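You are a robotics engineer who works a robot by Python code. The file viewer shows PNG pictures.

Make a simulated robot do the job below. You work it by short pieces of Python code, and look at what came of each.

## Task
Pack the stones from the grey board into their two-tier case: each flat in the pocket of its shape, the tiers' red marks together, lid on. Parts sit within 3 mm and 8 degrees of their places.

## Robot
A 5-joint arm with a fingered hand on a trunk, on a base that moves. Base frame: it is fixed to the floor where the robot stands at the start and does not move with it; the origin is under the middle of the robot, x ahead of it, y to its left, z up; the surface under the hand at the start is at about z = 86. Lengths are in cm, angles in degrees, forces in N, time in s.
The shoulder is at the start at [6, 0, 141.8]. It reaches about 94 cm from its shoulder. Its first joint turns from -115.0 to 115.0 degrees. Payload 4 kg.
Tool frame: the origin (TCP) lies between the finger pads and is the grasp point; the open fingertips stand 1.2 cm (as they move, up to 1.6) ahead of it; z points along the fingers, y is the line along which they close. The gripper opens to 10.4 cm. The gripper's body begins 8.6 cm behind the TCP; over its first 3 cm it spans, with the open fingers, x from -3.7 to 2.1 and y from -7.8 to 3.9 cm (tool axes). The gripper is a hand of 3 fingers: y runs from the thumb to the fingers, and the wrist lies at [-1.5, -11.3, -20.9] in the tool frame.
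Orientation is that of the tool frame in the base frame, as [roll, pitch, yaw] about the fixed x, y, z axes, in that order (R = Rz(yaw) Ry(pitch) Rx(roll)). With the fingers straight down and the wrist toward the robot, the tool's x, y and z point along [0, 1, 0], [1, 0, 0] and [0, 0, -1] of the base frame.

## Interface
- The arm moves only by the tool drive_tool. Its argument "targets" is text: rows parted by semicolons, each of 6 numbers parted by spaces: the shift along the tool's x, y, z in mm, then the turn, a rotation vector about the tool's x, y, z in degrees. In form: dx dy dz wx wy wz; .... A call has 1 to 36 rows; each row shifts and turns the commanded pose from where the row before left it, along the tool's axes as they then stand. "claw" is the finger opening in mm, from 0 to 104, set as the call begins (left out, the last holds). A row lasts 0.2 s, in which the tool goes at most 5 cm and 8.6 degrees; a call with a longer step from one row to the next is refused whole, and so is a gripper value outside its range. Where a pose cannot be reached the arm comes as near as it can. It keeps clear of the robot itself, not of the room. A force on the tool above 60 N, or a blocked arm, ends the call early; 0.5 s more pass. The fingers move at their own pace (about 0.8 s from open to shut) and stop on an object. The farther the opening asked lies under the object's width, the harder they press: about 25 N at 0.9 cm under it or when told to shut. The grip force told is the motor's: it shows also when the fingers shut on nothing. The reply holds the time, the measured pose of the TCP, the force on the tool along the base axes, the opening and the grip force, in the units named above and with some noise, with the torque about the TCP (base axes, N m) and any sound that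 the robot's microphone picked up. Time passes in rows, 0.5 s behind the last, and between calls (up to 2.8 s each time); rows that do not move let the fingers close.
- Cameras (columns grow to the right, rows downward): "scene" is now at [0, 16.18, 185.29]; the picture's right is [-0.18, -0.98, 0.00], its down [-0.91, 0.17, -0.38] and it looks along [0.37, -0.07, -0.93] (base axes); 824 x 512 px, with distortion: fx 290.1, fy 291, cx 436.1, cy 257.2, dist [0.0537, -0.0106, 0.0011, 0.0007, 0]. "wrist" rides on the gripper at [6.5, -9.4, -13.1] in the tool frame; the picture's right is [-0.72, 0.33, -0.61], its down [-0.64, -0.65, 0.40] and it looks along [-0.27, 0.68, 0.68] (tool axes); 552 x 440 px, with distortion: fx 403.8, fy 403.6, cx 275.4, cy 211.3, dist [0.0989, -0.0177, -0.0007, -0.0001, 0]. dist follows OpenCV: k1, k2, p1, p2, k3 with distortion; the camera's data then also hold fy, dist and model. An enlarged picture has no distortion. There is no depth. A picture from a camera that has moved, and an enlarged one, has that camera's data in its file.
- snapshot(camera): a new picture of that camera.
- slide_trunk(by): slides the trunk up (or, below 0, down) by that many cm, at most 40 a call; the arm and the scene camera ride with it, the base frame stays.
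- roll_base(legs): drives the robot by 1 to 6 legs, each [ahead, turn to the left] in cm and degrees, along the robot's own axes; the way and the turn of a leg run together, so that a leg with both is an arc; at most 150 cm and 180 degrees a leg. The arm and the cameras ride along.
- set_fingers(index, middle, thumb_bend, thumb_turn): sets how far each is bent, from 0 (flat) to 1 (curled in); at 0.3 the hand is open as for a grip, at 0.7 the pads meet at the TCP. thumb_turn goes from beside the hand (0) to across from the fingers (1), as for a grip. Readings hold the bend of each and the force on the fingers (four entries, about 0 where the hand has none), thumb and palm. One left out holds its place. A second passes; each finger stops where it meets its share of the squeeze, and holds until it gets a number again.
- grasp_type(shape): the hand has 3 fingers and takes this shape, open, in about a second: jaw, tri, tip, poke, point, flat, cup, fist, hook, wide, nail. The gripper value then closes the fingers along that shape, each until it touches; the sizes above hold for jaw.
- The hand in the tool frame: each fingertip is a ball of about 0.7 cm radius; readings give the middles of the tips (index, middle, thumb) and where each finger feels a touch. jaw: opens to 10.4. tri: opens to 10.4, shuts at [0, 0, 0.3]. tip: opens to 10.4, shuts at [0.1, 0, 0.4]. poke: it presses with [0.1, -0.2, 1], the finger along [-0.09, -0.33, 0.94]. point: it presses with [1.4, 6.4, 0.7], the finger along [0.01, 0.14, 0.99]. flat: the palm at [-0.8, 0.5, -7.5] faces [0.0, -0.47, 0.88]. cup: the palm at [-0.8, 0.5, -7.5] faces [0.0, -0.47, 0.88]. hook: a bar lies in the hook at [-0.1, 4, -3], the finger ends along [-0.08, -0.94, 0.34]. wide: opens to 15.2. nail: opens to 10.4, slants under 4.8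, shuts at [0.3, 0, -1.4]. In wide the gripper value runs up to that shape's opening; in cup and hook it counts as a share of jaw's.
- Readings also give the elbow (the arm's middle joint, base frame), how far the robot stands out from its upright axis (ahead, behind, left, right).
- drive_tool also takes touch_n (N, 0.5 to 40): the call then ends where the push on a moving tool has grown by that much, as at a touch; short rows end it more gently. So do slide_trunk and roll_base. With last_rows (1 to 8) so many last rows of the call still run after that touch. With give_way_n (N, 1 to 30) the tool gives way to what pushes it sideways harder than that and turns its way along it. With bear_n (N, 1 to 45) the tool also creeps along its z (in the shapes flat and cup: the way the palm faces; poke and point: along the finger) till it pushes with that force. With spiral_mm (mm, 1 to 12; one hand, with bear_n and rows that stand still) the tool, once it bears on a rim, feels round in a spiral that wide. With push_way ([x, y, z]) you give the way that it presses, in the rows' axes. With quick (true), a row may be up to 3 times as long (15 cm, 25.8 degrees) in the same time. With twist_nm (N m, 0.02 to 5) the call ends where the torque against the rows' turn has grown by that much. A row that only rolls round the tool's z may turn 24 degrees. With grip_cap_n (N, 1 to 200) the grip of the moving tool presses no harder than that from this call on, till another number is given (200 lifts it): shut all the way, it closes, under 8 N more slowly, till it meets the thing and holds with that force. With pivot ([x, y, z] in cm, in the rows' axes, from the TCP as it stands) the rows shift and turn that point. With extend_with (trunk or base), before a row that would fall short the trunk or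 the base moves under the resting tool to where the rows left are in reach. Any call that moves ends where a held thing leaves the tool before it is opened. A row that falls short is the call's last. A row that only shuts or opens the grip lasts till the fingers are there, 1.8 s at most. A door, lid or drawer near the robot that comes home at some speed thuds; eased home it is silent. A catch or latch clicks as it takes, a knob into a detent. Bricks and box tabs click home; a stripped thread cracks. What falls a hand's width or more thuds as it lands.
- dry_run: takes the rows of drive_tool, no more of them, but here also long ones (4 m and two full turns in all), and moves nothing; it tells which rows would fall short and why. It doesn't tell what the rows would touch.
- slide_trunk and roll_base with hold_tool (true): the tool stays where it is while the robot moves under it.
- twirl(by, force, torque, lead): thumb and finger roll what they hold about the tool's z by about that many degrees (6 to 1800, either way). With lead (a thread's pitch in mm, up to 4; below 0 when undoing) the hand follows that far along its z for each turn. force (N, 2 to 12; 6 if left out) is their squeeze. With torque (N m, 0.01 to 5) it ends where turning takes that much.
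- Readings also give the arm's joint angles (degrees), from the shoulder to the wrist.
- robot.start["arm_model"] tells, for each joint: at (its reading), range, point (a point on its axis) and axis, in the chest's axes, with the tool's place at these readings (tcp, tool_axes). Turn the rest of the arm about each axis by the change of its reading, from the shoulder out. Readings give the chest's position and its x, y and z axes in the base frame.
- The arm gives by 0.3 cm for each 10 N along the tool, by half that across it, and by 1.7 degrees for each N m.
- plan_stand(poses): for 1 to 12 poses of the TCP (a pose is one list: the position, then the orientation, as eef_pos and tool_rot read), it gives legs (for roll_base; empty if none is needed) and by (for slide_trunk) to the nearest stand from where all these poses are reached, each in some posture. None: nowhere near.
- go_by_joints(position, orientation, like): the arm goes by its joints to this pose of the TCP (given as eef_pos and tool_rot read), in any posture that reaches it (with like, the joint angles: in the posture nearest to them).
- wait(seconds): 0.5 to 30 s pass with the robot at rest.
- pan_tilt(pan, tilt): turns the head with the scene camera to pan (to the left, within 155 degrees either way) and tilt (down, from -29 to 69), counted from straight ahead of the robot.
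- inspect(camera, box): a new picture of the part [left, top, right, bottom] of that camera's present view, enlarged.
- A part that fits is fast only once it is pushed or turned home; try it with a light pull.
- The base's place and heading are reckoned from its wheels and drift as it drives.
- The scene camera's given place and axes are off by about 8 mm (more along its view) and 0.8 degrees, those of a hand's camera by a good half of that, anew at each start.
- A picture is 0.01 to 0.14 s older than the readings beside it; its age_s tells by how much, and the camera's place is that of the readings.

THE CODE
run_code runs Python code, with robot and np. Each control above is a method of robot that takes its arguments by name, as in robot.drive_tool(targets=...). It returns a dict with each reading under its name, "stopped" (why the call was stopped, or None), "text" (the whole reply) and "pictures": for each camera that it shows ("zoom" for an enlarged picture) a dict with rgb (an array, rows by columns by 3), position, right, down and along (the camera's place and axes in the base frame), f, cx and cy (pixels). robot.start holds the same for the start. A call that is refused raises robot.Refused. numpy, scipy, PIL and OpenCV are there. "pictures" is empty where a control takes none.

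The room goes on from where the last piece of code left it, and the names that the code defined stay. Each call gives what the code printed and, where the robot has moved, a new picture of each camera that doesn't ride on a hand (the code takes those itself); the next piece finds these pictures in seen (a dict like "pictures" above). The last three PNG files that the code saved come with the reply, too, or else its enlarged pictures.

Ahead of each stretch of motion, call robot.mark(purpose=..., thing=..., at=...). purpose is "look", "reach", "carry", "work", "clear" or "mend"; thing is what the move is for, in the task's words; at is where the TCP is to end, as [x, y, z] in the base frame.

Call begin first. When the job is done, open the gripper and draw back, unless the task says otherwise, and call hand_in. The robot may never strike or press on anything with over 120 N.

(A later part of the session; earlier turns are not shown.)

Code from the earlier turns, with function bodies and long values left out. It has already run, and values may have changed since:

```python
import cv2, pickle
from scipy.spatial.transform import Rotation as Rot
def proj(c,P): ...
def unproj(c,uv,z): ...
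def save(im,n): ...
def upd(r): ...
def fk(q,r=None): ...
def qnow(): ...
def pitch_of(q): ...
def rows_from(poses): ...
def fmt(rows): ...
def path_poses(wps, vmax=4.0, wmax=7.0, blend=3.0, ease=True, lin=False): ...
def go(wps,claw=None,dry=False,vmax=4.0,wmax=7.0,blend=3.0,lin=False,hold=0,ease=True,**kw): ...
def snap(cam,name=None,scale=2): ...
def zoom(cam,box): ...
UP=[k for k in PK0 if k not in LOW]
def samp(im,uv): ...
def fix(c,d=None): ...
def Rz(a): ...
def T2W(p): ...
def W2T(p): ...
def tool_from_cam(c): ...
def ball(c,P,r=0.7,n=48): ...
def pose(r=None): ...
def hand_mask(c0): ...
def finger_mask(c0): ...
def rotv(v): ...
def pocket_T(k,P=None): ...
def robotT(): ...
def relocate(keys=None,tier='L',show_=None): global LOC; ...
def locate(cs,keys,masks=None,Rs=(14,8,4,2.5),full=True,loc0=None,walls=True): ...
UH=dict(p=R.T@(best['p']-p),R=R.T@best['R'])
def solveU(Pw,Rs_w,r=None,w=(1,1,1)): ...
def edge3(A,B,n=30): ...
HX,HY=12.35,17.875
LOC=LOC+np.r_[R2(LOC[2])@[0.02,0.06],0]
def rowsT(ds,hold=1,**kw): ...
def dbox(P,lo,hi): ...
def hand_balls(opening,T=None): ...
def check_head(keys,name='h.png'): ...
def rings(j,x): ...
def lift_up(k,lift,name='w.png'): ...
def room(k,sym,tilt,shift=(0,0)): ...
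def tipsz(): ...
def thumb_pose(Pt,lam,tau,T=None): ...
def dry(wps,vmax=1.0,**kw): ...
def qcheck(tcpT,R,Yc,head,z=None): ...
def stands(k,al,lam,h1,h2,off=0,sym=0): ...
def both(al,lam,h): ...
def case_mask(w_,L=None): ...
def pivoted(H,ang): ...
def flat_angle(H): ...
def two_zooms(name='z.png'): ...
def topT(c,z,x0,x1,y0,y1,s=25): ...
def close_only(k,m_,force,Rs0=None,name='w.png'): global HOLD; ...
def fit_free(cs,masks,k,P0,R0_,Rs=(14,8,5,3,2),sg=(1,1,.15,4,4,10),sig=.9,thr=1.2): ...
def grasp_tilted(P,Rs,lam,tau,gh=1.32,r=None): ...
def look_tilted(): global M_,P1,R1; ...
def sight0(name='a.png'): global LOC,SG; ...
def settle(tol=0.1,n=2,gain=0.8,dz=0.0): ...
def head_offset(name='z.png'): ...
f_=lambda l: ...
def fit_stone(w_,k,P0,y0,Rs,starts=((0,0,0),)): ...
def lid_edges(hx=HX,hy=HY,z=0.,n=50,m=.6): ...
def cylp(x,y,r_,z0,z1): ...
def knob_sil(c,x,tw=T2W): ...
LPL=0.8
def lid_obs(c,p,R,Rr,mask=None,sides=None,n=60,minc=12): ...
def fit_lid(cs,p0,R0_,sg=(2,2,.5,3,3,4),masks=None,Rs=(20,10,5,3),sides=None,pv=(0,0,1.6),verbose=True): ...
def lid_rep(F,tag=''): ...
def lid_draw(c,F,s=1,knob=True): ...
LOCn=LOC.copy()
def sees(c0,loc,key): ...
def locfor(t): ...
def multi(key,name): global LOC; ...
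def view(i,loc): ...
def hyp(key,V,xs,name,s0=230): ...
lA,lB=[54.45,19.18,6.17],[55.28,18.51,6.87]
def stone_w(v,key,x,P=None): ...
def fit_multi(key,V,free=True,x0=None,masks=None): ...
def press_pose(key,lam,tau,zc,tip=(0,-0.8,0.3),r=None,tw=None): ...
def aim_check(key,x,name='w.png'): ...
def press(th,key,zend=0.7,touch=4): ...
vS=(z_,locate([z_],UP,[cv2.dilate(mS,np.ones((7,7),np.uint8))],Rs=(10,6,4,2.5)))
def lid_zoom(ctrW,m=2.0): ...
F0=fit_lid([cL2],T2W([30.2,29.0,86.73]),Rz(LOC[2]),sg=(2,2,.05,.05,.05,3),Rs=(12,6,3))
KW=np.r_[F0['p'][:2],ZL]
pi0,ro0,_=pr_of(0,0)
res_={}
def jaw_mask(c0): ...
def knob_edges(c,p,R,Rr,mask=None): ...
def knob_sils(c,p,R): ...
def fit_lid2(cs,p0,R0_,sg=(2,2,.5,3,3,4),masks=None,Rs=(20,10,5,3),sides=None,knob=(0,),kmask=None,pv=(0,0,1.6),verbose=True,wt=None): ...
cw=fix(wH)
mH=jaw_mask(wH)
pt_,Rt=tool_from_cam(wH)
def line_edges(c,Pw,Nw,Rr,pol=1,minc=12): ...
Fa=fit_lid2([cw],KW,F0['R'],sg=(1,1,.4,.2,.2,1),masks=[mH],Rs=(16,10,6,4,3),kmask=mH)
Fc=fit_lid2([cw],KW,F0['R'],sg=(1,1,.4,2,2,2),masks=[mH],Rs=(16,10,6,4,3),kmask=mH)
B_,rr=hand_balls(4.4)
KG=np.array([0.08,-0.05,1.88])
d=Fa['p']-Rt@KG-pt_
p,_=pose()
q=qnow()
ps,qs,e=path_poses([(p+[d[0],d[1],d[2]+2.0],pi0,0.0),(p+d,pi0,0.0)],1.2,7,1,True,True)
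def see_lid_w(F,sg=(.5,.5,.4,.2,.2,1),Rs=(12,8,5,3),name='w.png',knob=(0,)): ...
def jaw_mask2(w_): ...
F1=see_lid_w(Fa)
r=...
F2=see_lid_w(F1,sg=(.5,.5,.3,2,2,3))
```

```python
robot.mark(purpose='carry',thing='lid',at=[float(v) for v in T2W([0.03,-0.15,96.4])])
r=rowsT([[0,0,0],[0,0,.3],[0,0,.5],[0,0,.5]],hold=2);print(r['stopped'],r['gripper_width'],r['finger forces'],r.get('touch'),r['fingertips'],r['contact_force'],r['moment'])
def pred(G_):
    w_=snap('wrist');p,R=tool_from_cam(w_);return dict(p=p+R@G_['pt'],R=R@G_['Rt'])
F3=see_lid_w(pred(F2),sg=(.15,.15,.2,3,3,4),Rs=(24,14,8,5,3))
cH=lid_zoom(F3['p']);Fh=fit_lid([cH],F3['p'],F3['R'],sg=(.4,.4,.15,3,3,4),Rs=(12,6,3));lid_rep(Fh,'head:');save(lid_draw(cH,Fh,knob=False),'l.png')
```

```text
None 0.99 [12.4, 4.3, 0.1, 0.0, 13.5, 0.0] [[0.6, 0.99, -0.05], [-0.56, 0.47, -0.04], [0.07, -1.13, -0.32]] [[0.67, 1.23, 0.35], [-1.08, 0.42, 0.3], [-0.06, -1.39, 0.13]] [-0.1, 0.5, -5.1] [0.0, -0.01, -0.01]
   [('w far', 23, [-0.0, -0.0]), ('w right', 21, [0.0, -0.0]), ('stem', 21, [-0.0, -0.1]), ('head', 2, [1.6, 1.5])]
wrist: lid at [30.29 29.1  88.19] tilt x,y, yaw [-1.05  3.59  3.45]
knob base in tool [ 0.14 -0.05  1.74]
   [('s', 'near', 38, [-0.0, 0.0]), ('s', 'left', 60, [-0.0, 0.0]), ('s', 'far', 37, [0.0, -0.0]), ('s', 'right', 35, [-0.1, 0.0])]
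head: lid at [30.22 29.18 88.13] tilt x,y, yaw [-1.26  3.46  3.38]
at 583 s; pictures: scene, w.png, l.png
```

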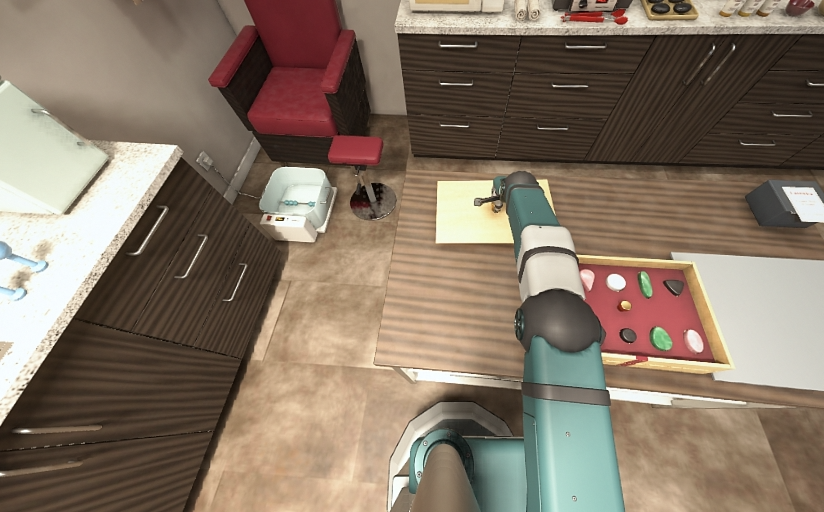

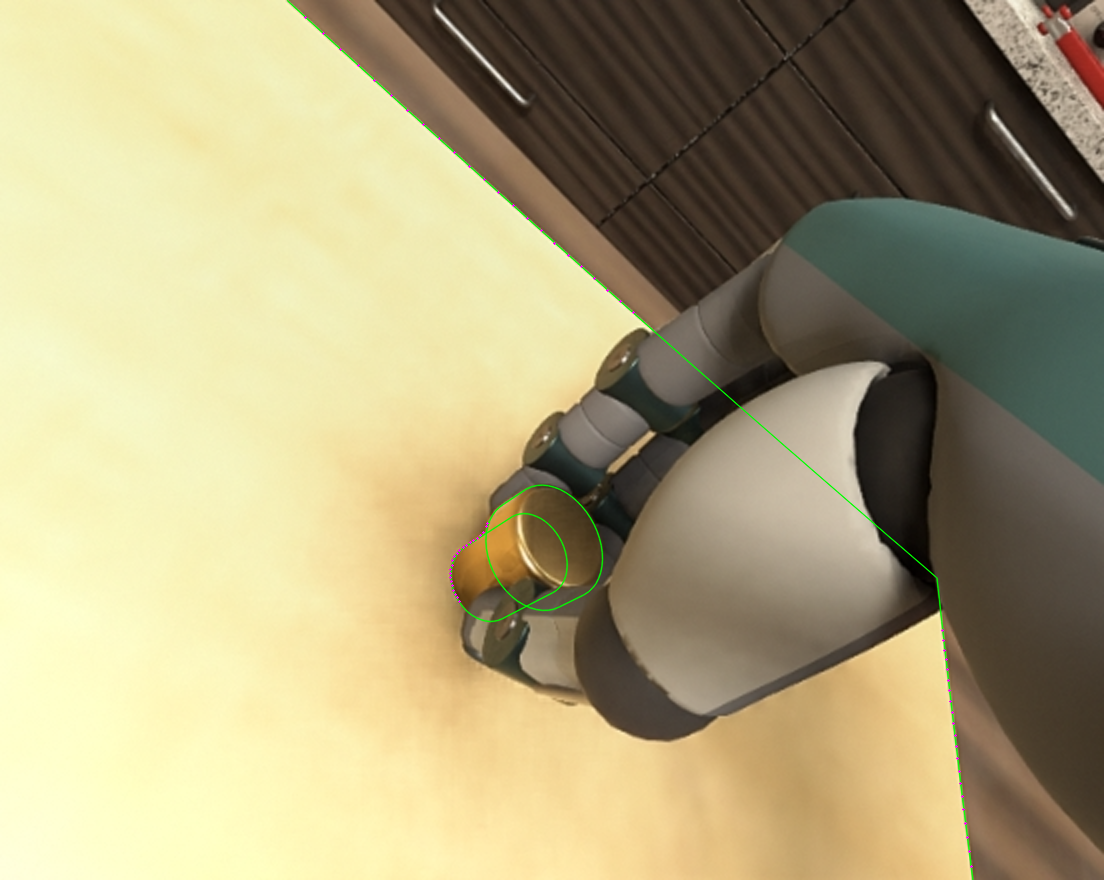

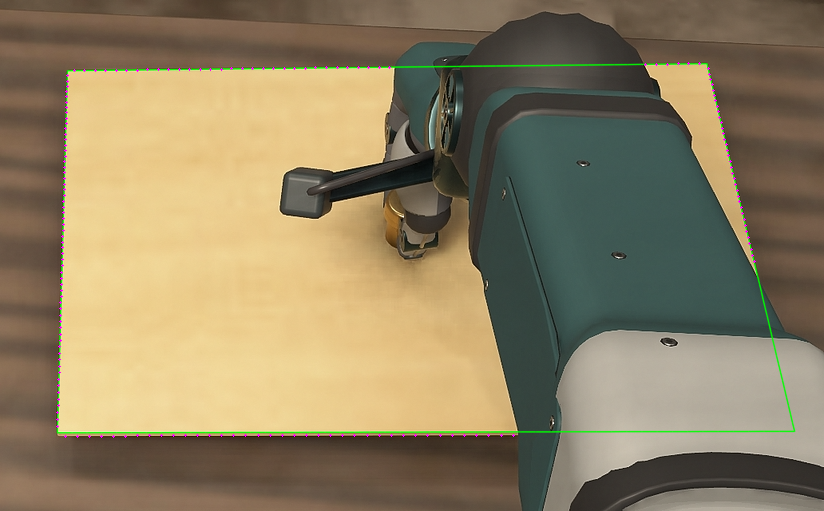

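```python
def solve_lid(G_,Pw,tilt=(0,0),yaw=0,w=(1,1,0),r=None):
    UH.update(p=G_['pt'],R=G_['Rt']);return solveU(np.array(Pw,float),Rz(LOC[2])@rotv([tilt[0],tilt[1],0])@Rz(yaw),r=r,w=np.array(w,float)+1e-3)
s_=solve_lid(F3,T2W([29.6,29.05,90.6]));print(s_['q'],s_['er'],s_['pi'],s_['ro'],s_['e'])
r=go([(s_['tp'],s_['pi'],s_['ro'])],vmax=0.8,wmax=1.5,hold=1);print(r['stopped'],r['gripper_width'],r['finger forces'],r['fingertips'],r['contact_force'])
F4=see_lid_w(pred(F3),sg=(.15,.15,.2,3,3,4),Rs=(24,14,8,5,3))
print(np.degrees(Rot.from_matrix(F4['Rt']@F3['Rt'].T).as_rotvec()))
```

```text
[-84.96  68.27   0.    51.61   0.    19.79   1.78] [0.   0.   1.83] 49.667651580853665 1.7799744287384485 4.703154237572607e-14
None 1.11 [14.0, 5.4, 0.0, 0.0, 13.9, 0.0] [[0.55, 1.3, 0.46], [-1.08, 0.42, 0.3], [0.08, -1.48, 0.1]] [0.4, -0.1, -5.2]
   [('w far', 24, [-0.1, 0.1]), ('w right', 16, [0.1, 0.0]), ('stem', 19, [0.1, -0.2]), ('head', 2, [1.5, 1.0])]
wrist: lid at [29.68 29.17 90.59] tilt x,y, yaw [-1.1   0.65 -4.06]
knob base in tool [ 0.14 -0.04  1.71]
[ 0.39 -1.34  6.04]
at 585 s; pictures: scene, w.png
```

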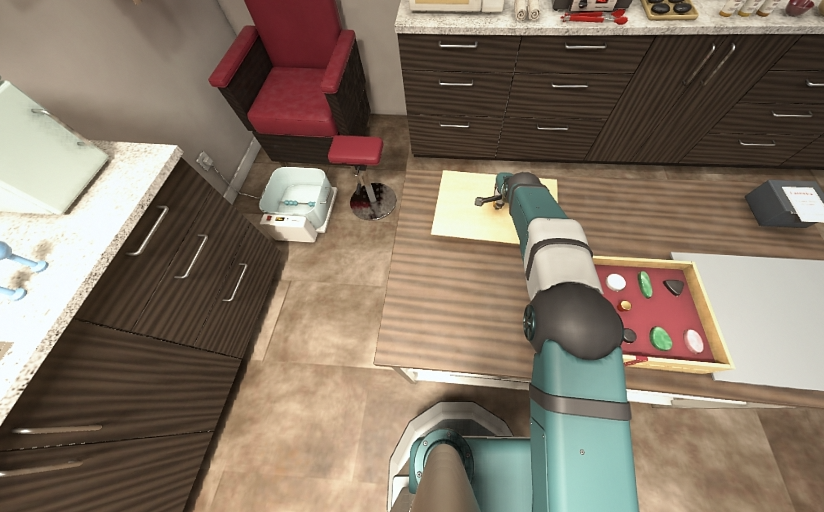

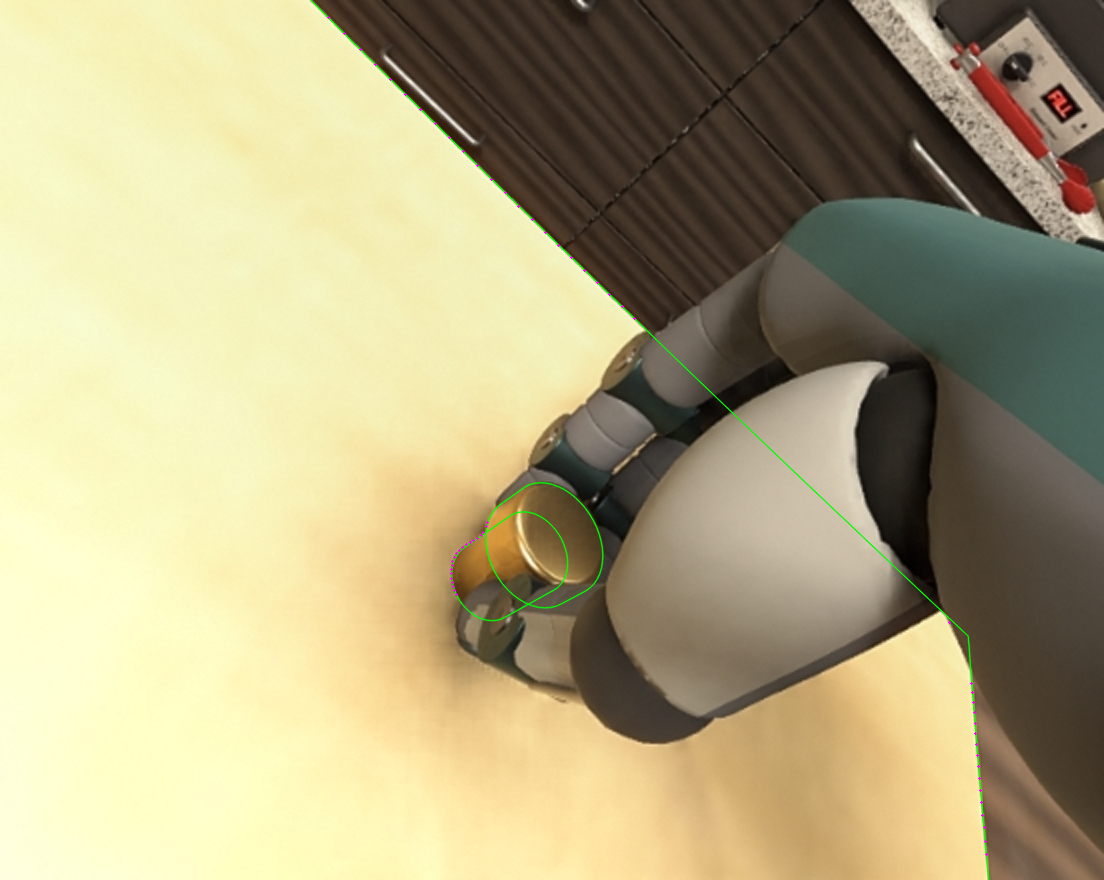

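```python
F5=see_lid_w(pred(F4),sg=(.15,.15,.2,3,3,4),Rs=(24,14,8,5,3),name=None);st=F5['w']['state'];print(st['time_s'],st['finger forces'],st['fingertips'],F5['w'].get('age_s'))
print(np.degrees(Rot.from_matrix(F5['Rt']@F4['Rt'].T).as_rotvec()))
cH=lid_zoom(F5['p']);Fh=fit_lid([cH],F5['p'],F5['R'],sg=(.4,.4,.15,3,3,4),Rs=(12,6,3));lid_rep(Fh,'head:')
```

```text
[('w far', 24, [0.0, -0.0]), ('w right', 16, [0.0, -0.0]), ('stem', 19, [0.1, -0.1]), ('head', 2, [1.5, 0.9])]
wrist: lid at [29.68 29.17 90.59] tilt x,y, yaw [-1.1   0.72 -4.24]
knob base in tool [ 0.14 -0.04  1.71]
584.9 [14.0, 5.4, 0.0, 0.0, 13.9, 0.0] [[0.55, 1.3, 0.46], [-1.08, 0.42, 0.3], [0.08, -1.48, 0.1]] 0.132
[ 0.07 -0.    0.18]
   [('s', 'near', 43, [-0.0, 0.0]), ('s', 'left', 60, [0.1, -0.0]), ('s', 'far', 38, [-0.0, -0.0]), ('s', 'right', 22, [0.1, 0.0])]
head: lid at [29.66 29.09 90.64] tilt x,y, yaw [-1.23  0.5  -4.19]
at 585 s; pictures: 1162_zoom.png
```

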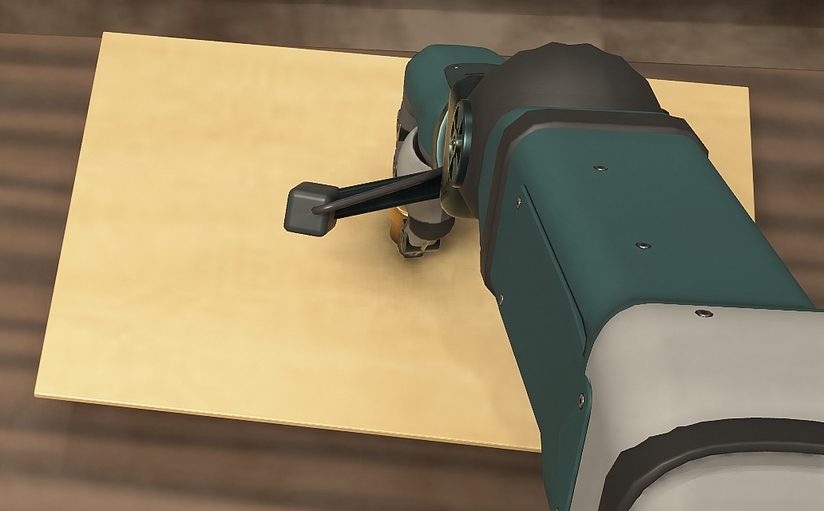

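```python
q=qnow();p,_=pose();pi_=pitch_of(q)
w1=p+Rz(LOC[2])@[-0.8,0,4.6];w2_=p+Rz(LOC[2])@[-8.5,-0.0,7.0]
# keep the arm's azimuth, so that the lid is not swivelled
r=go([(w1,pi_,q[6]),(w2_,pi_,q[6])],vmax=1.6,wmax=2,blend=2,hold=1);print(r['stopped'],r['gripper_width'],r['finger forces'],r['fingertips'],r['contact_force'])
F6=see_lid_w(pred(F5),sg=(.15,.15,.2,3,3,4),Rs=(24,14,8,5,3),name='w.png')
print(np.degrees(Rot.from_matrix(F6['Rt']@F5['Rt'].T).as_rotvec()))
```

```text
None 1.02 [13.7, 4.9, 0.0, 0.1, 13.4, 0.0] [[0.43, 1.23, 0.39], [-1.08, 0.59, 0.35], [-0.07, -1.39, 0.18]] [-0.4, 0.0, -5.2]
   [('w far', 22, [0.1, -0.1]), ('w right', 20, [0.0, -0.1]), ('stem', 20, [-0.0, -0.3]), ('head', 1, [1.5, nan])]
wrist: lid at [21.01 29.07 97.81] tilt x,y, yaw [1.77 0.71 0.34]
knob base in tool [ 0.09 -0.06  1.69]
[ 0.29  3.19 -4.39]
at 587 s; pictures: scene, w.png
```

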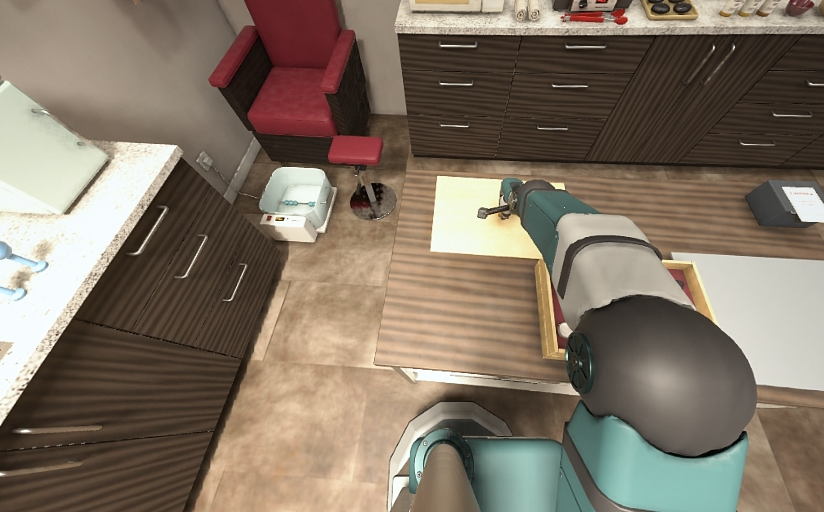

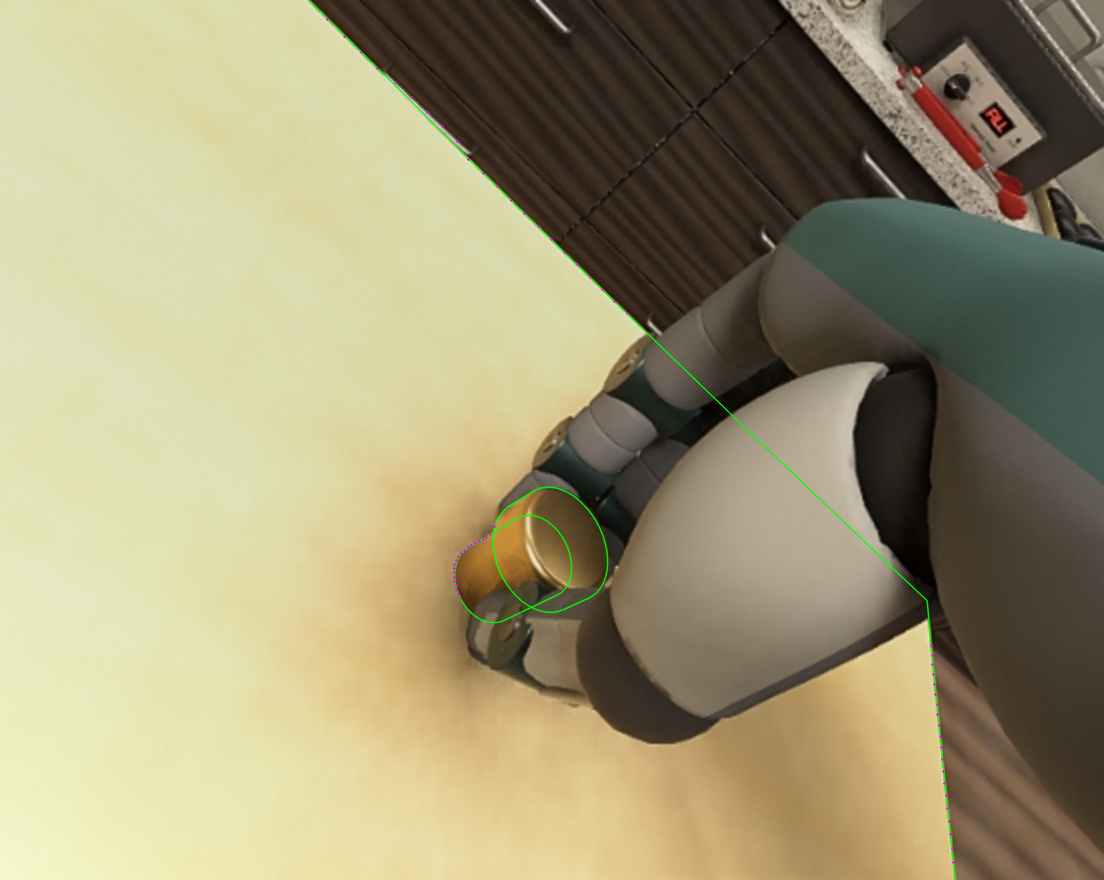

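```python
x,y,h=robotT();print(x,y,h)
r=upd(robot.roll_base(legs=[[round(float(y-3.8),1),-8.0]]));print(r['stopped'],robotT(),r['gripper_width'],r['finger forces'],r['fingertips'],r['contact_force'])
F7=see_lid_w(pred(F6),sg=(.15,.15,.2,3,3,4),Rs=(24,14,8,5,3),name='w.png')
print(np.degrees(Rot.from_matrix(F7['Rt']@F6['Rt'].T).as_rotvec()))
Lh=relocate(tier='U',show_='loc.png')
```

```text
-49.082555963760946 33.31736409734369 -85.02808464989516
None [-48.25   4.   -92.5 ] 0.95 [14.9, 1.3, 0.1, 0.0, 14.7, 0.0] [[0.72, 1.18, 0.36], [-1.06, 0.51, 0.25], [-0.05, -1.3, 0.24]] [-0.2, 1.0, -5.6]
   [('w far', 23, [0.1, -0.1]), ('stem', 19, [0.3, -0.2]), ('head', 0, [nan, nan])]
wrist: lid at [20.72 -9.18 97.64] tilt x,y, yaw [-0.69  0.92 -2.26]
knob base in tool [ 0.16 -0.01  1.72]
[-0.13 -2.26 -5.  ]
relocate [-0.03  0.76  0.29] (390, 504) [ 0.19 -0.05 -0.03]
robot [-48.3    3.49 -92.79]
at 590 s; pictures: scene, w.png, loc.png
```

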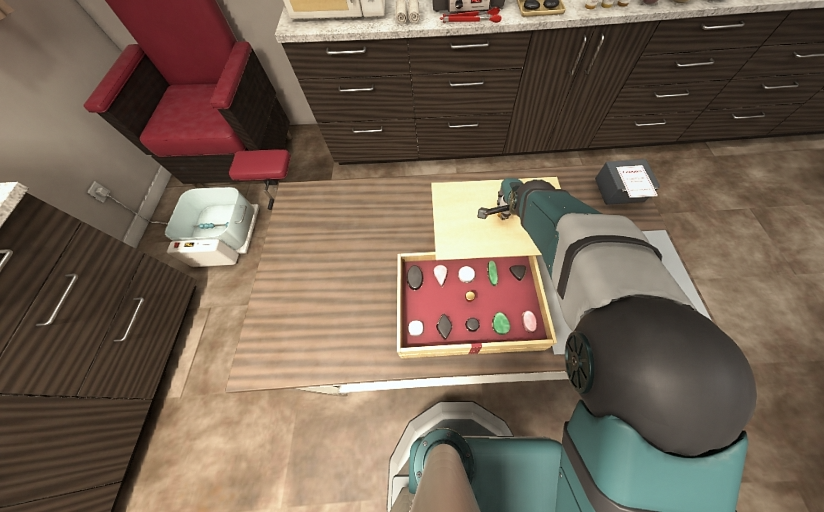

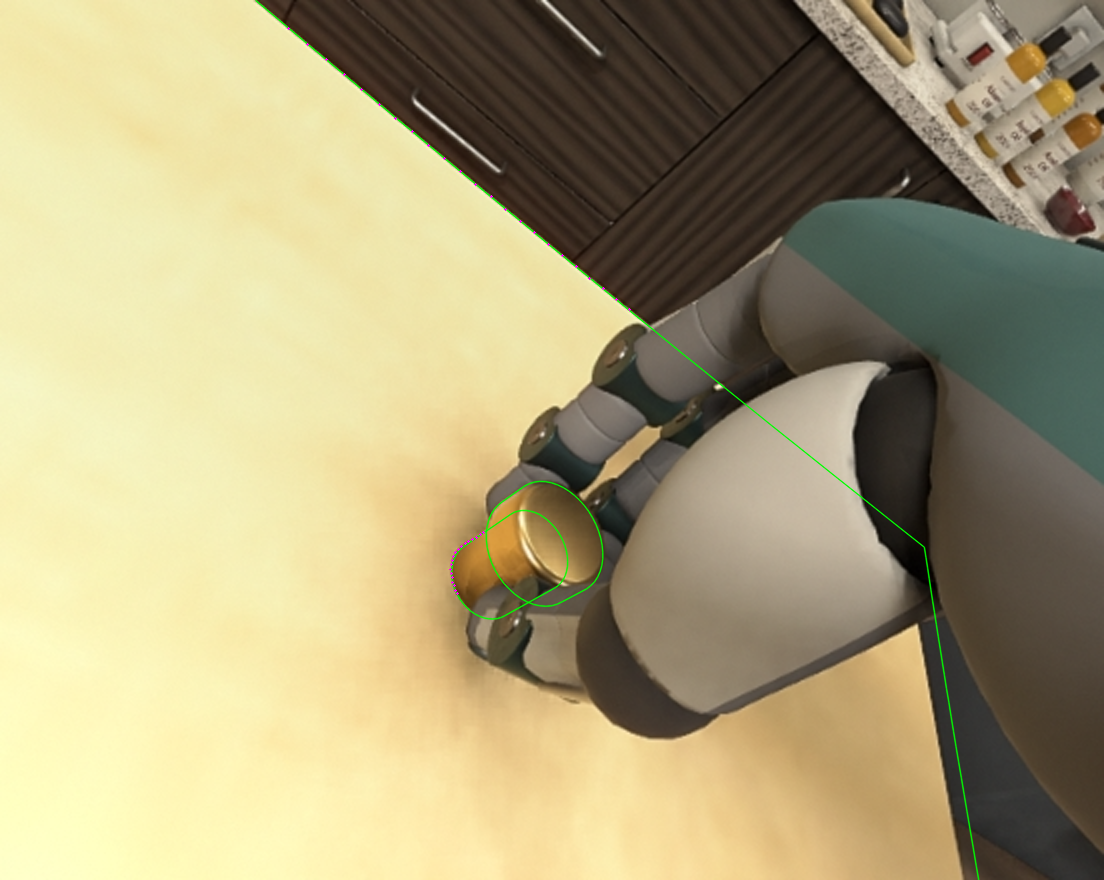

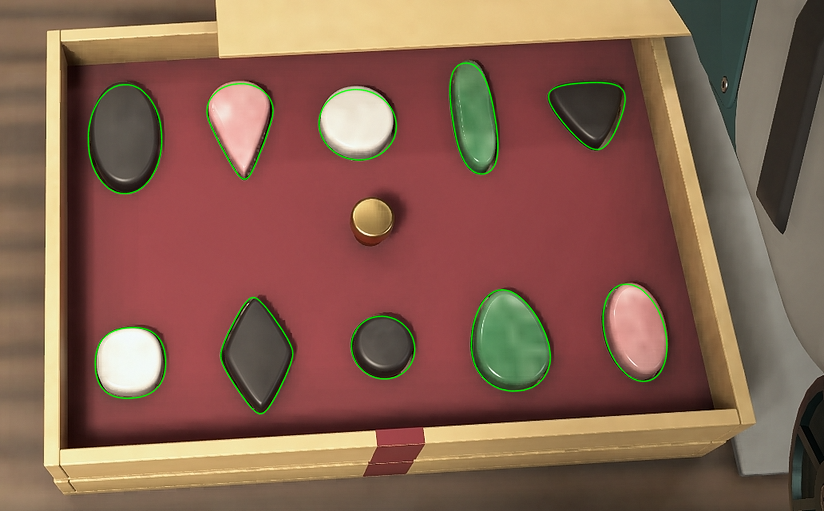

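```python
S=snap('scene')
prev={j:res_[j][0] for j in ('circ_M','long_S','tri_S','circ_S','egg_S','oval_S')};prev.update(dia_S=vS,sq_S=view(665,LOCn),oval_M=view(659,LOCn),drop=view(660,LOCn))
NOWV={}
for j in UP:
    u,v=proj(fix(S),T2W(pocket_T(j,np.zeros((1,2)))[0]));c=fix(zoom('scene',[u-68,v-42,u+68,v+43]));v_=(c,locate([c],UP,None,Rs=(8,5,3,2.5),walls=False));NOWV[j]=(v_,fit_multi(j,[prev[j],v_],True))
def line_edges(c,Pw,Nw,Rr,pol=1,minc=12):
    if '_g' not in c: c['_g']=cv2.GaussianBlur(c['rgb'].astype(np.float32),(0,0),0.7)
    u=proj(c,Pw);d=np.gradient(u,axis=0);d/=np.linalg.norm(d,axis=1)[:,None];nr=np.c_[d[:,1],-d[:,0]];nr*=np.sign(((proj(c,Pw+.1*Nw)-u)*nr).sum(1))[:,None]
    h,w=c['rgb'].shape[:2];ts=np.arange(-Rr-2,Rr+2.01,.25);E=[];I=[]
    for i in range(len(u)):
        if not(Rr+4<u[i,0]<w-Rr-4 and Rr+4<u[i,1]<h-Rr-4): continue
        pr=np.mean([samp(c['_g'],(u[i]+k_*d[i])[None]+ts[:,None]*nr[i]) for k_ in(-2,-1,0,1,2)],0)
        g=-pol*(pr[8:,:2].mean(1)-pr[:-8,:2].mean(1));j=g.argmax()
        if g[j]<minc or j<2 or j>len(g)-3: continue
        ins=pr[max(0,j-2)] if pol==1 else pr[min(len(pr)-1,j+10)]
        if ins[0]<ins[2]*1.25 or ins[1]<90: continue   # the bright side must be wood
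        w_=np.clip(g[max(0,j-4):j+5]-0.6*g[j],0,None);t_=(ts[4:-4][max(0,j-4):j+5]*w_).sum()/w_.sum()
        E.append(u[i]+t_*nr[i]);I.append(i)
    return np.array(E).reshape(-1,2),np.array(I,int),nr
cU=lid_zoom(T2W([0,0,92.5]),2.5)
ZW=94.25+Lh['x'][3]*0.5
def rim_meas(c,z,UC=(0.03,-0.15)):
    # each wall-top edge, intersected with the plane z
    out={}
    for nm,A,B,N in (('near out',[-HX,HY-1],[-HX,-HY+1],[-1,0,0]),('near in',[-11.58,16],[-11.58,-16],[1,0,0]),('left out',[HX-1,HY],[-HX+1,HY],[0,1,0]),('left in',[10.5,17.09],[-10.5,17.09],[0,-1,0]),('right out',[6,-HY],[-HX+1,-HY],[0,-1,0]),('right in',[6,-17.09],[-10.5,-17.09],[0,1,0]),('far out',[HX,HY-.6],[HX,10],[1,0,0]),('far in',[11.58,16.5],[11.58,10],[-1,0,0])):
        P=edge3([A[0]+UC[0],A[1]+UC[1],z],[B[0]+UC[0],B[1]+UC[1],z],40);E,I,nr=line_edges(c,T2W(P),Rz(LOC[2])@np.array(N,float),5,minc=8)
        if len(E)<5: print(nm,'-');continue
        Q=W2T(np.array([unproj(c,e,z) for e in E]));ax=0 if N[0] else 1;val=[np.median(v) for v in np.array_split(Q[:,ax],3)];out[nm]=val;print(nm,len(E),np.round(val,2))
    return out
RM=rim_meas(cU,94.25+0.12)
F7=see_lid_w(F7,sg=(.15,.15,.2,3,3,4),Rs=(14,8,5,3),name=None)
cH=lid_zoom(F7['p']);Fh=fit_lid([cH],F7['p'],F7['R'],sg=(.4,.4,.15,3,3,4),Rs=(12,6,3));lid_rep(Fh,'head:');save(lid_draw(cH,Fh,knob=False),'l.png')
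```

```text
Traceback (most recent call last):
  File "code252", line 5, in <module>
    u,v=proj(fix(S),T2W(pocket_T(j,np.zeros((1,2)))[0]));c=fix(zoom('scene',[u-68,v-42,u+68,v+43]));v_=(c,locate([c],UP,None,Rs=(8,5,3,2.5),walls=False));NOWV[j]=(v_,fit_multi(j,[prev[j],v_],True))
                                                                                                                                                                      ~~~~~~~~~^^^^^^^^^^^^^^^^^^^^^
  File "code234", line 22, in fit_multi
    e=edges(v[0],S_(v,x),Rr,n=140,thr=1.5,sig=.7,mask=None if masks is None else masks[i]);rim=proj(v[0],v[1]['tw'](pocket_T(key)));es.append(e[(sdist(rim,e)>1.5)] if len(e) else e)
                 ~~^^^^^
  File "code234", line 18, in <lambda>
    up=MOD[key][MOD[key][:,2]>TIER[PK[key]['tier']]['depth']];S_=lambda v,x:sil(v[0],stone_w(v,key,x,up));x=np.zeros(6) if x0 is None else np.array(x0,float);sg=np.array([.3,.3,.5,5,10,10]) if free else np.array([.3,.3,.002,5,.02,.02])
                                                                                     ~~~~~~~^^^^^^^^^^^^
  File "code234", line 16, in stone_w
    return v[1]['tw'](P@(Rz(t['yaw']+x[3])@rotv([x[4],x[5],0])).T+ctr+[x[0],x[1],x[2]-t['depth']])
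           ~~~~^^^^^^
TypeError: 'NoneType' object is not subscriptable
at 590 s; pictures: 1174_zoom.png
```

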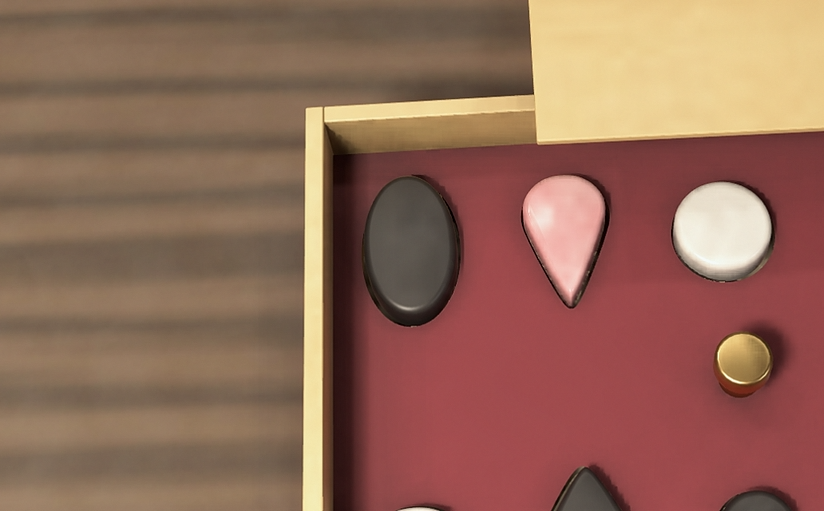

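```python
S=snap('scene');NOWV={}
for j in UP:
    u,v=proj(fix(S),T2W(pocket_T(j,np.zeros((1,2)))[0]));c=fix(zoom('scene',[u-68,v-42,u+68,v+43]));v_=(c,locate([c],UP,None,Rs=(4,3,2.5)));NOWV[j]=(v_,fit_multi(j,[prev[j],v_],True))
def line_edges(c,Pw,Nw,Rr,pol=1,minc=12):
    if '_g' not in c: c['_g']=cv2.GaussianBlur(c['rgb'].astype(np.float32),(0,0),0.7)
    u=proj(c,Pw);d=np.gradient(u,axis=0);d/=np.linalg.norm(d,axis=1)[:,None];nr=np.c_[d[:,1],-d[:,0]];nr*=np.sign(((proj(c,Pw+.1*Nw)-u)*nr).sum(1))[:,None]
    h,w=c['rgb'].shape[:2];ts=np.arange(-Rr-2,Rr+2.01,.25);E=[];I=[]
    for i in range(len(u)):
        if not(Rr+4<u[i,0]<w-Rr-4 and Rr+4<u[i,1]<h-Rr-4): continue
        pr=np.mean([samp(c['_g'],(u[i]+k_*d[i])[None]+ts[:,None]*nr[i]) for k_ in(-2,-1,0,1,2)],0)
        g=-pol*(pr[8:,:2].mean(1)-pr[:-8,:2].mean(1));j=g.argmax()
        if g[j]<minc or j<2 or j>len(g)-3: continue
        ins=pr[max(0,j-2)] if pol==1 else pr[min(len(pr)-1,j+10)]
        if ins[0]<ins[2]*1.25 or ins[1]<90: continue   # the bright side must be wood
        w_=np.clip(g[max(0,j-4):j+5]-0.6*g[j],0,None);t_=(ts[4:-4][max(0,j-4):j+5]*w_).sum()/w_.sum()
        E.append(u[i]+t_*nr[i]);I.append(i)
    return np.array(E).reshape(-1,2),np.array(I,int),nr
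cU=lid_zoom(T2W([0,0,92.5]),2.5)
def rim_meas(c,z,UC=(0.03,-0.15)):
    out={}
    for nm,A,B,N in (('near out',[-HX,HY-1],[-HX,-HY+1],[-1,0,0]),('near in',[-11.58,16],[-11.58,-16],[1,0,0]),('left out',[HX-1,HY],[-HX+1,HY],[0,1,0]),('left in',[10.5,17.09],[-10.5,17.09],[0,-1,0]),('right out',[6,-HY],[-HX+1,-HY],[0,-1,0]),('right in',[6,-17.09],[-10.5,-17.09],[0,1,0]),('far out',[HX,HY-.6],[HX,10],[1,0,0]),('far in',[11.58,16.5],[11.58,10],[-1,0,0])):
        P=edge3([A[0]+UC[0],A[1]+UC[1],z],[B[0]+UC[0],B[1]+UC[1],z],40);E,I,nr=line_edges(c,T2W(P),Rz(LOC[2])@np.array(N,float),5,minc=8)
        if len(E)<5: print(nm,'-');continue
        Q=W2T(np.array([unproj(c,e,z) for e in E]));ax=0 if N[0] else 1;val=[np.median(v) for v in np.array_split(Q[:,ax],3)];out[nm]=val;print(nm,len(E),np.round(val,2))
    return out
RM=rim_meas(cU,94.25+0.12)
F7=see_lid_w(F7,sg=(.15,.15,.2,3,3,4),Rs=(14,8,5,3),name=None)
cH=lid_zoom(F7['p']);Fh=fit_lid([cH],F7['p'],F7['R'],sg=(.4,.4,.15,3,3,4),Rs=(12,6,3));lid_rep(Fh,'head:');save(lid_draw(cH,Fh,knob=False),'l.png')
```

```text
oval_M free [-0.06  0.05  0.16  1.24  2.06  1.16] [(56, -0.04, 0.15), (27, 0.11, 0.19)]
drop free [-0.06  0.06  0.25 -0.13  1.28  5.79] [(47, -0.29, 0.48), (39, 0.17, 0.18)]
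circ_M free [ 0.02  0.06  0.13  0.84 -0.11  0.55] [(59, -0.04, 0.13), (47, 0.06, 0.14)]
long_S free [ 0.    0.03  0.03 -1.31  1.34 -0.16] [(66, 0.0, 0.35), (22, -0.02, 0.14)]
tri_S free [ 0.03  0.07 -0.14 -0.73 -1.78 -0.78] [(52, 0.08, 0.21), (43, -0.11, 0.27)]
sq_S free [-0.03 -0.02  0.02 -1.16  0.64 -0.48] [(44, 0.0, 0.1), (0, nan, nan)]
dia_S free [-0.04 -0.12 -0.   -0.76  0.51  0.03] [(70, -0.01, 0.12), (0, nan, nan)]
circ_S free [ 0.03  0.01  0.11 -0.03 -1.05 -0.48] [(57, 0.0, 0.07), (1, -0.14, 0.0)]
egg_S free [-0.02  0.    0.01  0.83 -0.43  0.21] [(61, 0.01, 0.16), (0, nan, nan)]
oval_S free [ 0.06 -0.05  0.05  0.35 -1.64 -0.8 ] [(68, 0.01, 0.25), (43, -0.07, 0.23)]
near out 38 [-12.25 -12.26 -12.26]
near in 38 [-11.48 -11.48 -11.49]
left out 40 [17.78 17.78 17.79]
left in 40 [17.02 17.02 17.02]
right out 40 [-17.97 -17.97 -17.96]
right in 40 [-17.2  -17.19 -17.19]
far out 40 [12.43 12.44 12.44]
far in 40 [11.66 11.66 11.65]
   [('w far', 23, [0.0, -0.0]), ('w right', 18, [-0.0, -0.0]), ('stem', 20, [0.1, -0.1]), ('head', 0, [nan, nan])]
wrist: lid at [ 20.6  -10.02  97.65] tilt x,y, yaw [ 0.81  0.93 -0.17]
knob base in tool [ 0.18 -0.01  1.71]
   [('s', 'near', 44, [0.0, 0.0]), ('s', 'left', 60, [0.1, -0.0]), ('s', 'far', 53, [-0.0, 0.0]), ('s', 'right', 11, [0.2, 0.2])]
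head: lid at [ 20.51 -10.09  97.72] tilt x,y, yaw [ 0.72  0.81 -0.21]
at 590 s; pictures: l.png
```

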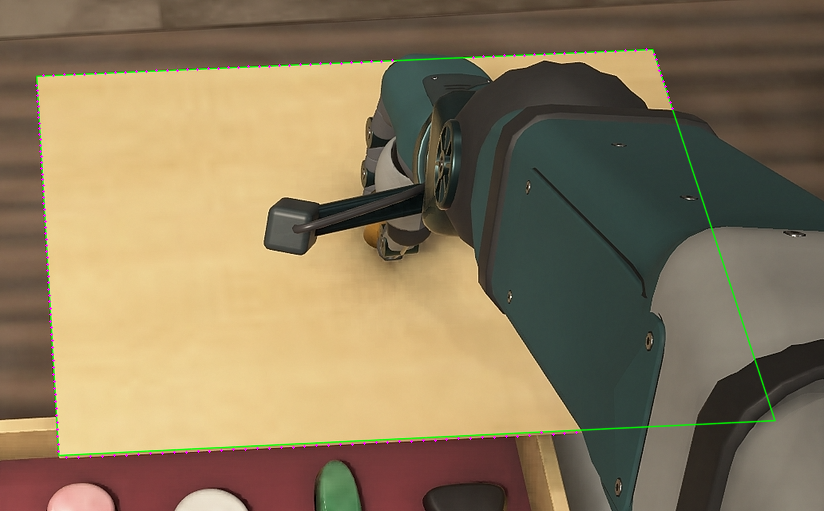

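```python
cD=NOWV['drop'][0][0];print(NOWV['drop'][0][1]['x'],NOWV['drop'][0][1]['n'])
mk_=np.zeros(cD['rgb'].shape[:2],np.uint8);cv2.fillConvexPoly(mk_,np.round(proj(cD,np.array([[a*(HX+.5),b*(HY+.5),0] for a,b in((1,1),(1,-1),(-1,-1),(-1,1))])@Fh['R'].T+Fh['p'])).astype(np.int32),1)
vD=(cD,locate([cD],UP,[mk_],Rs=(4,3,2.5)));print(vD[1]['x'],vD[1]['n'])
Vs=[view(644,lB),view(660,LOCn),vD]
for v_ in Vs: fit_multi('drop',[v_],True)
xa=fit_multi('drop',Vs,True);xb=fit_multi('drop',Vs,False);hyp('drop',Vs,[xb],'m1.png',s0=220)
```

```text
[-0.07  0.08 -0.62  0.01  0.01  0.02] (104, 170)
[ 0.04  0.02 -0.07  0.05  0.02 -0.01] (127, 171)
drop free [-0.01  0.    0.06  0.52  0.11  0.27] [(74, -0.07, 0.43)]
drop free [ 0.01 -0.    0.03 -0.47 -0.43  0.64] [(44, 0.01, 0.13)]
drop free [ 0.01  0.04  0.02 -0.08 -0.33  1.51] [(34, -0.0, 0.15)]
drop free [-0.03  0.04  0.1   0.39  0.23  0.21] [(74, -0.09, 0.43), (43, 0.05, 0.15), (33, -0.02, 0.14)]
drop flat [ 0.02 -0.03  0.    0.96 -0.   -0.  ] [(75, 0.09, 0.43), (44, -0.02, 0.14), (33, 0.12, 0.63)]
at 590 s; pictures: m1.png
```

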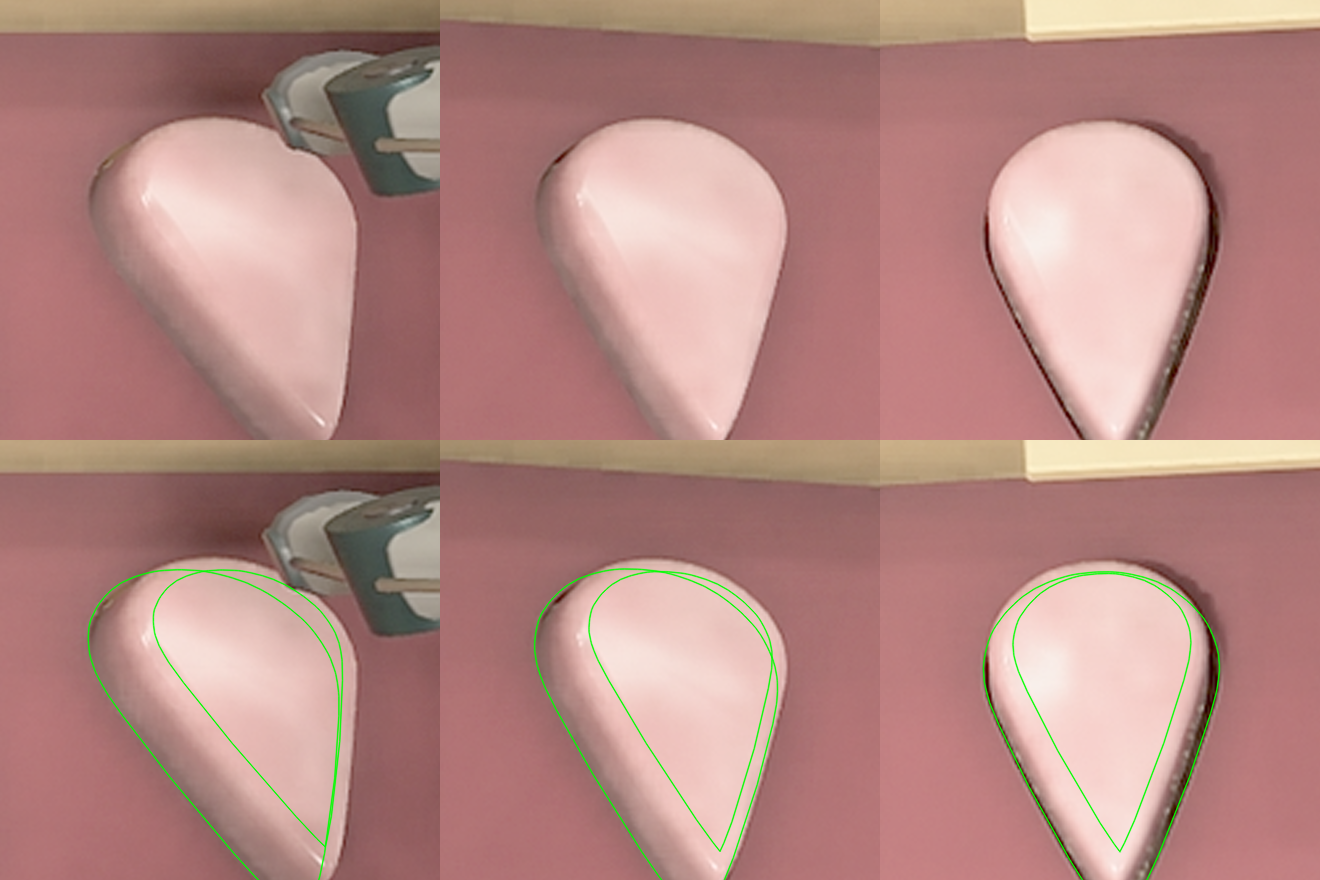

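```python
UC=np.array([0.09,-0.095]);ZR=94.37
PLUG=np.array([[sx*11.4,sy*16.9,-LPL] for sx,sy in((-1,1),(-1,-1),(1,-1),(1,1))]);CN=['near-left','near-right','far-right','far-left']
def corners(F):
    Q=W2T(PLUG@F['R'].T+F['p']);g=np.c_[11.57-np.sign(PLUG[:,0])*(Q[:,0]-UC[0]),17.1-np.sign(PLUG[:,1])*(Q[:,1]-UC[1]),Q[:,2]-ZR]
    for n_,v in zip(CN,g): print('   %-10s gap X %5.2f  gap Y %5.2f  over rim %5.2f'%(n_,*v))
    return g
s_=solve_lid(F7,T2W([UC[0]+.35,UC[1]+.35,97.55]),tilt=(2.8,-2.5));print(s_['q'],s_['er'],s_['pi'],s_['ro'],s_['e'])
r=go([(s_['tp'],s_['pi'],s_['ro'])],vmax=1.7,wmax=1.5,hold=2);print(r['stopped'],r['gripper_width'],r['finger forces'],r['fingertips'],r['contact_force'])
def look_lid(Gp,Rs=(24,14,8,5,3),name='l.png'):
    G_=see_lid_w(pred(Gp),sg=(.15,.15,.2,3,3,4),Rs=Rs,name='w.png');print('in hand changed by',np.degrees(Rot.from_matrix(G_['Rt']@Gp['Rt'].T).as_rotvec()))
    c=lid_zoom(G_['p'],2.5);H_=fit_lid([c],G_['p'],G_['R'],sg=(.3,.3,.1,1,1,1),Rs=(5,3,2));lid_rep(H_,'head:');H_['c']=c;corners(H_)
    save(np.vstack([c['rgb'],lid_draw(c,H_,knob=False)]),name);return G_,H_
F8,H8=look_lid(F7)
```

```text
[-93.57  20.69   0.   131.82   0.   -15.89   5.17] [0.   0.   5.73] 46.613325039261895 5.173239724051557 2.3808525032178563e-14
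None 0.9 [14.4, 1.6, 0.0, 0.0, 14.6, 0.1] [[0.49, 1.35, 0.38], [-1.22, 0.53, 0.33], [0.02, -1.41, 0.19]] [0.5, -0.2, -5.6]
   [('w far', 10, [-7.8, 0.8]), ('w right', 20, [-0.0, 0.1]), ('stem', 19, [0.1, -0.2]), ('head', 3, [0.7, 0.7])]
wrist: lid at [ 0.77 -0.01 97.59] tilt x,y, yaw [ 2.74 -4.84  0.3 ]
knob base in tool [0.17 0.03 1.75]
in hand changed by [-2.82 -0.32  5.35]
   [('s', 'near', 13, [1.2, 4.9]), ('s', 'left', 17, [-1.6, 2.5]), ('s', 'far', 19, [-0.5, 4.3]), ('s', 'right', 42, [-2.7, 2.2])]
head: lid at [ 0.65  0.05 97.6 ] tilt x,y, yaw [ 3.13 -5.39 -1.61]
   near-left  gap X  1.29  gap Y -0.31  over rim  2.31
   near-right gap X  0.43  gap Y  0.77  over rim  0.43
   far-right  gap X  0.02  gap Y  0.07  over rim  2.55
   far-left   gap X -0.84  gap Y  0.39  over rim  4.44
at 593 s; pictures: scene, w.png, l.png
```

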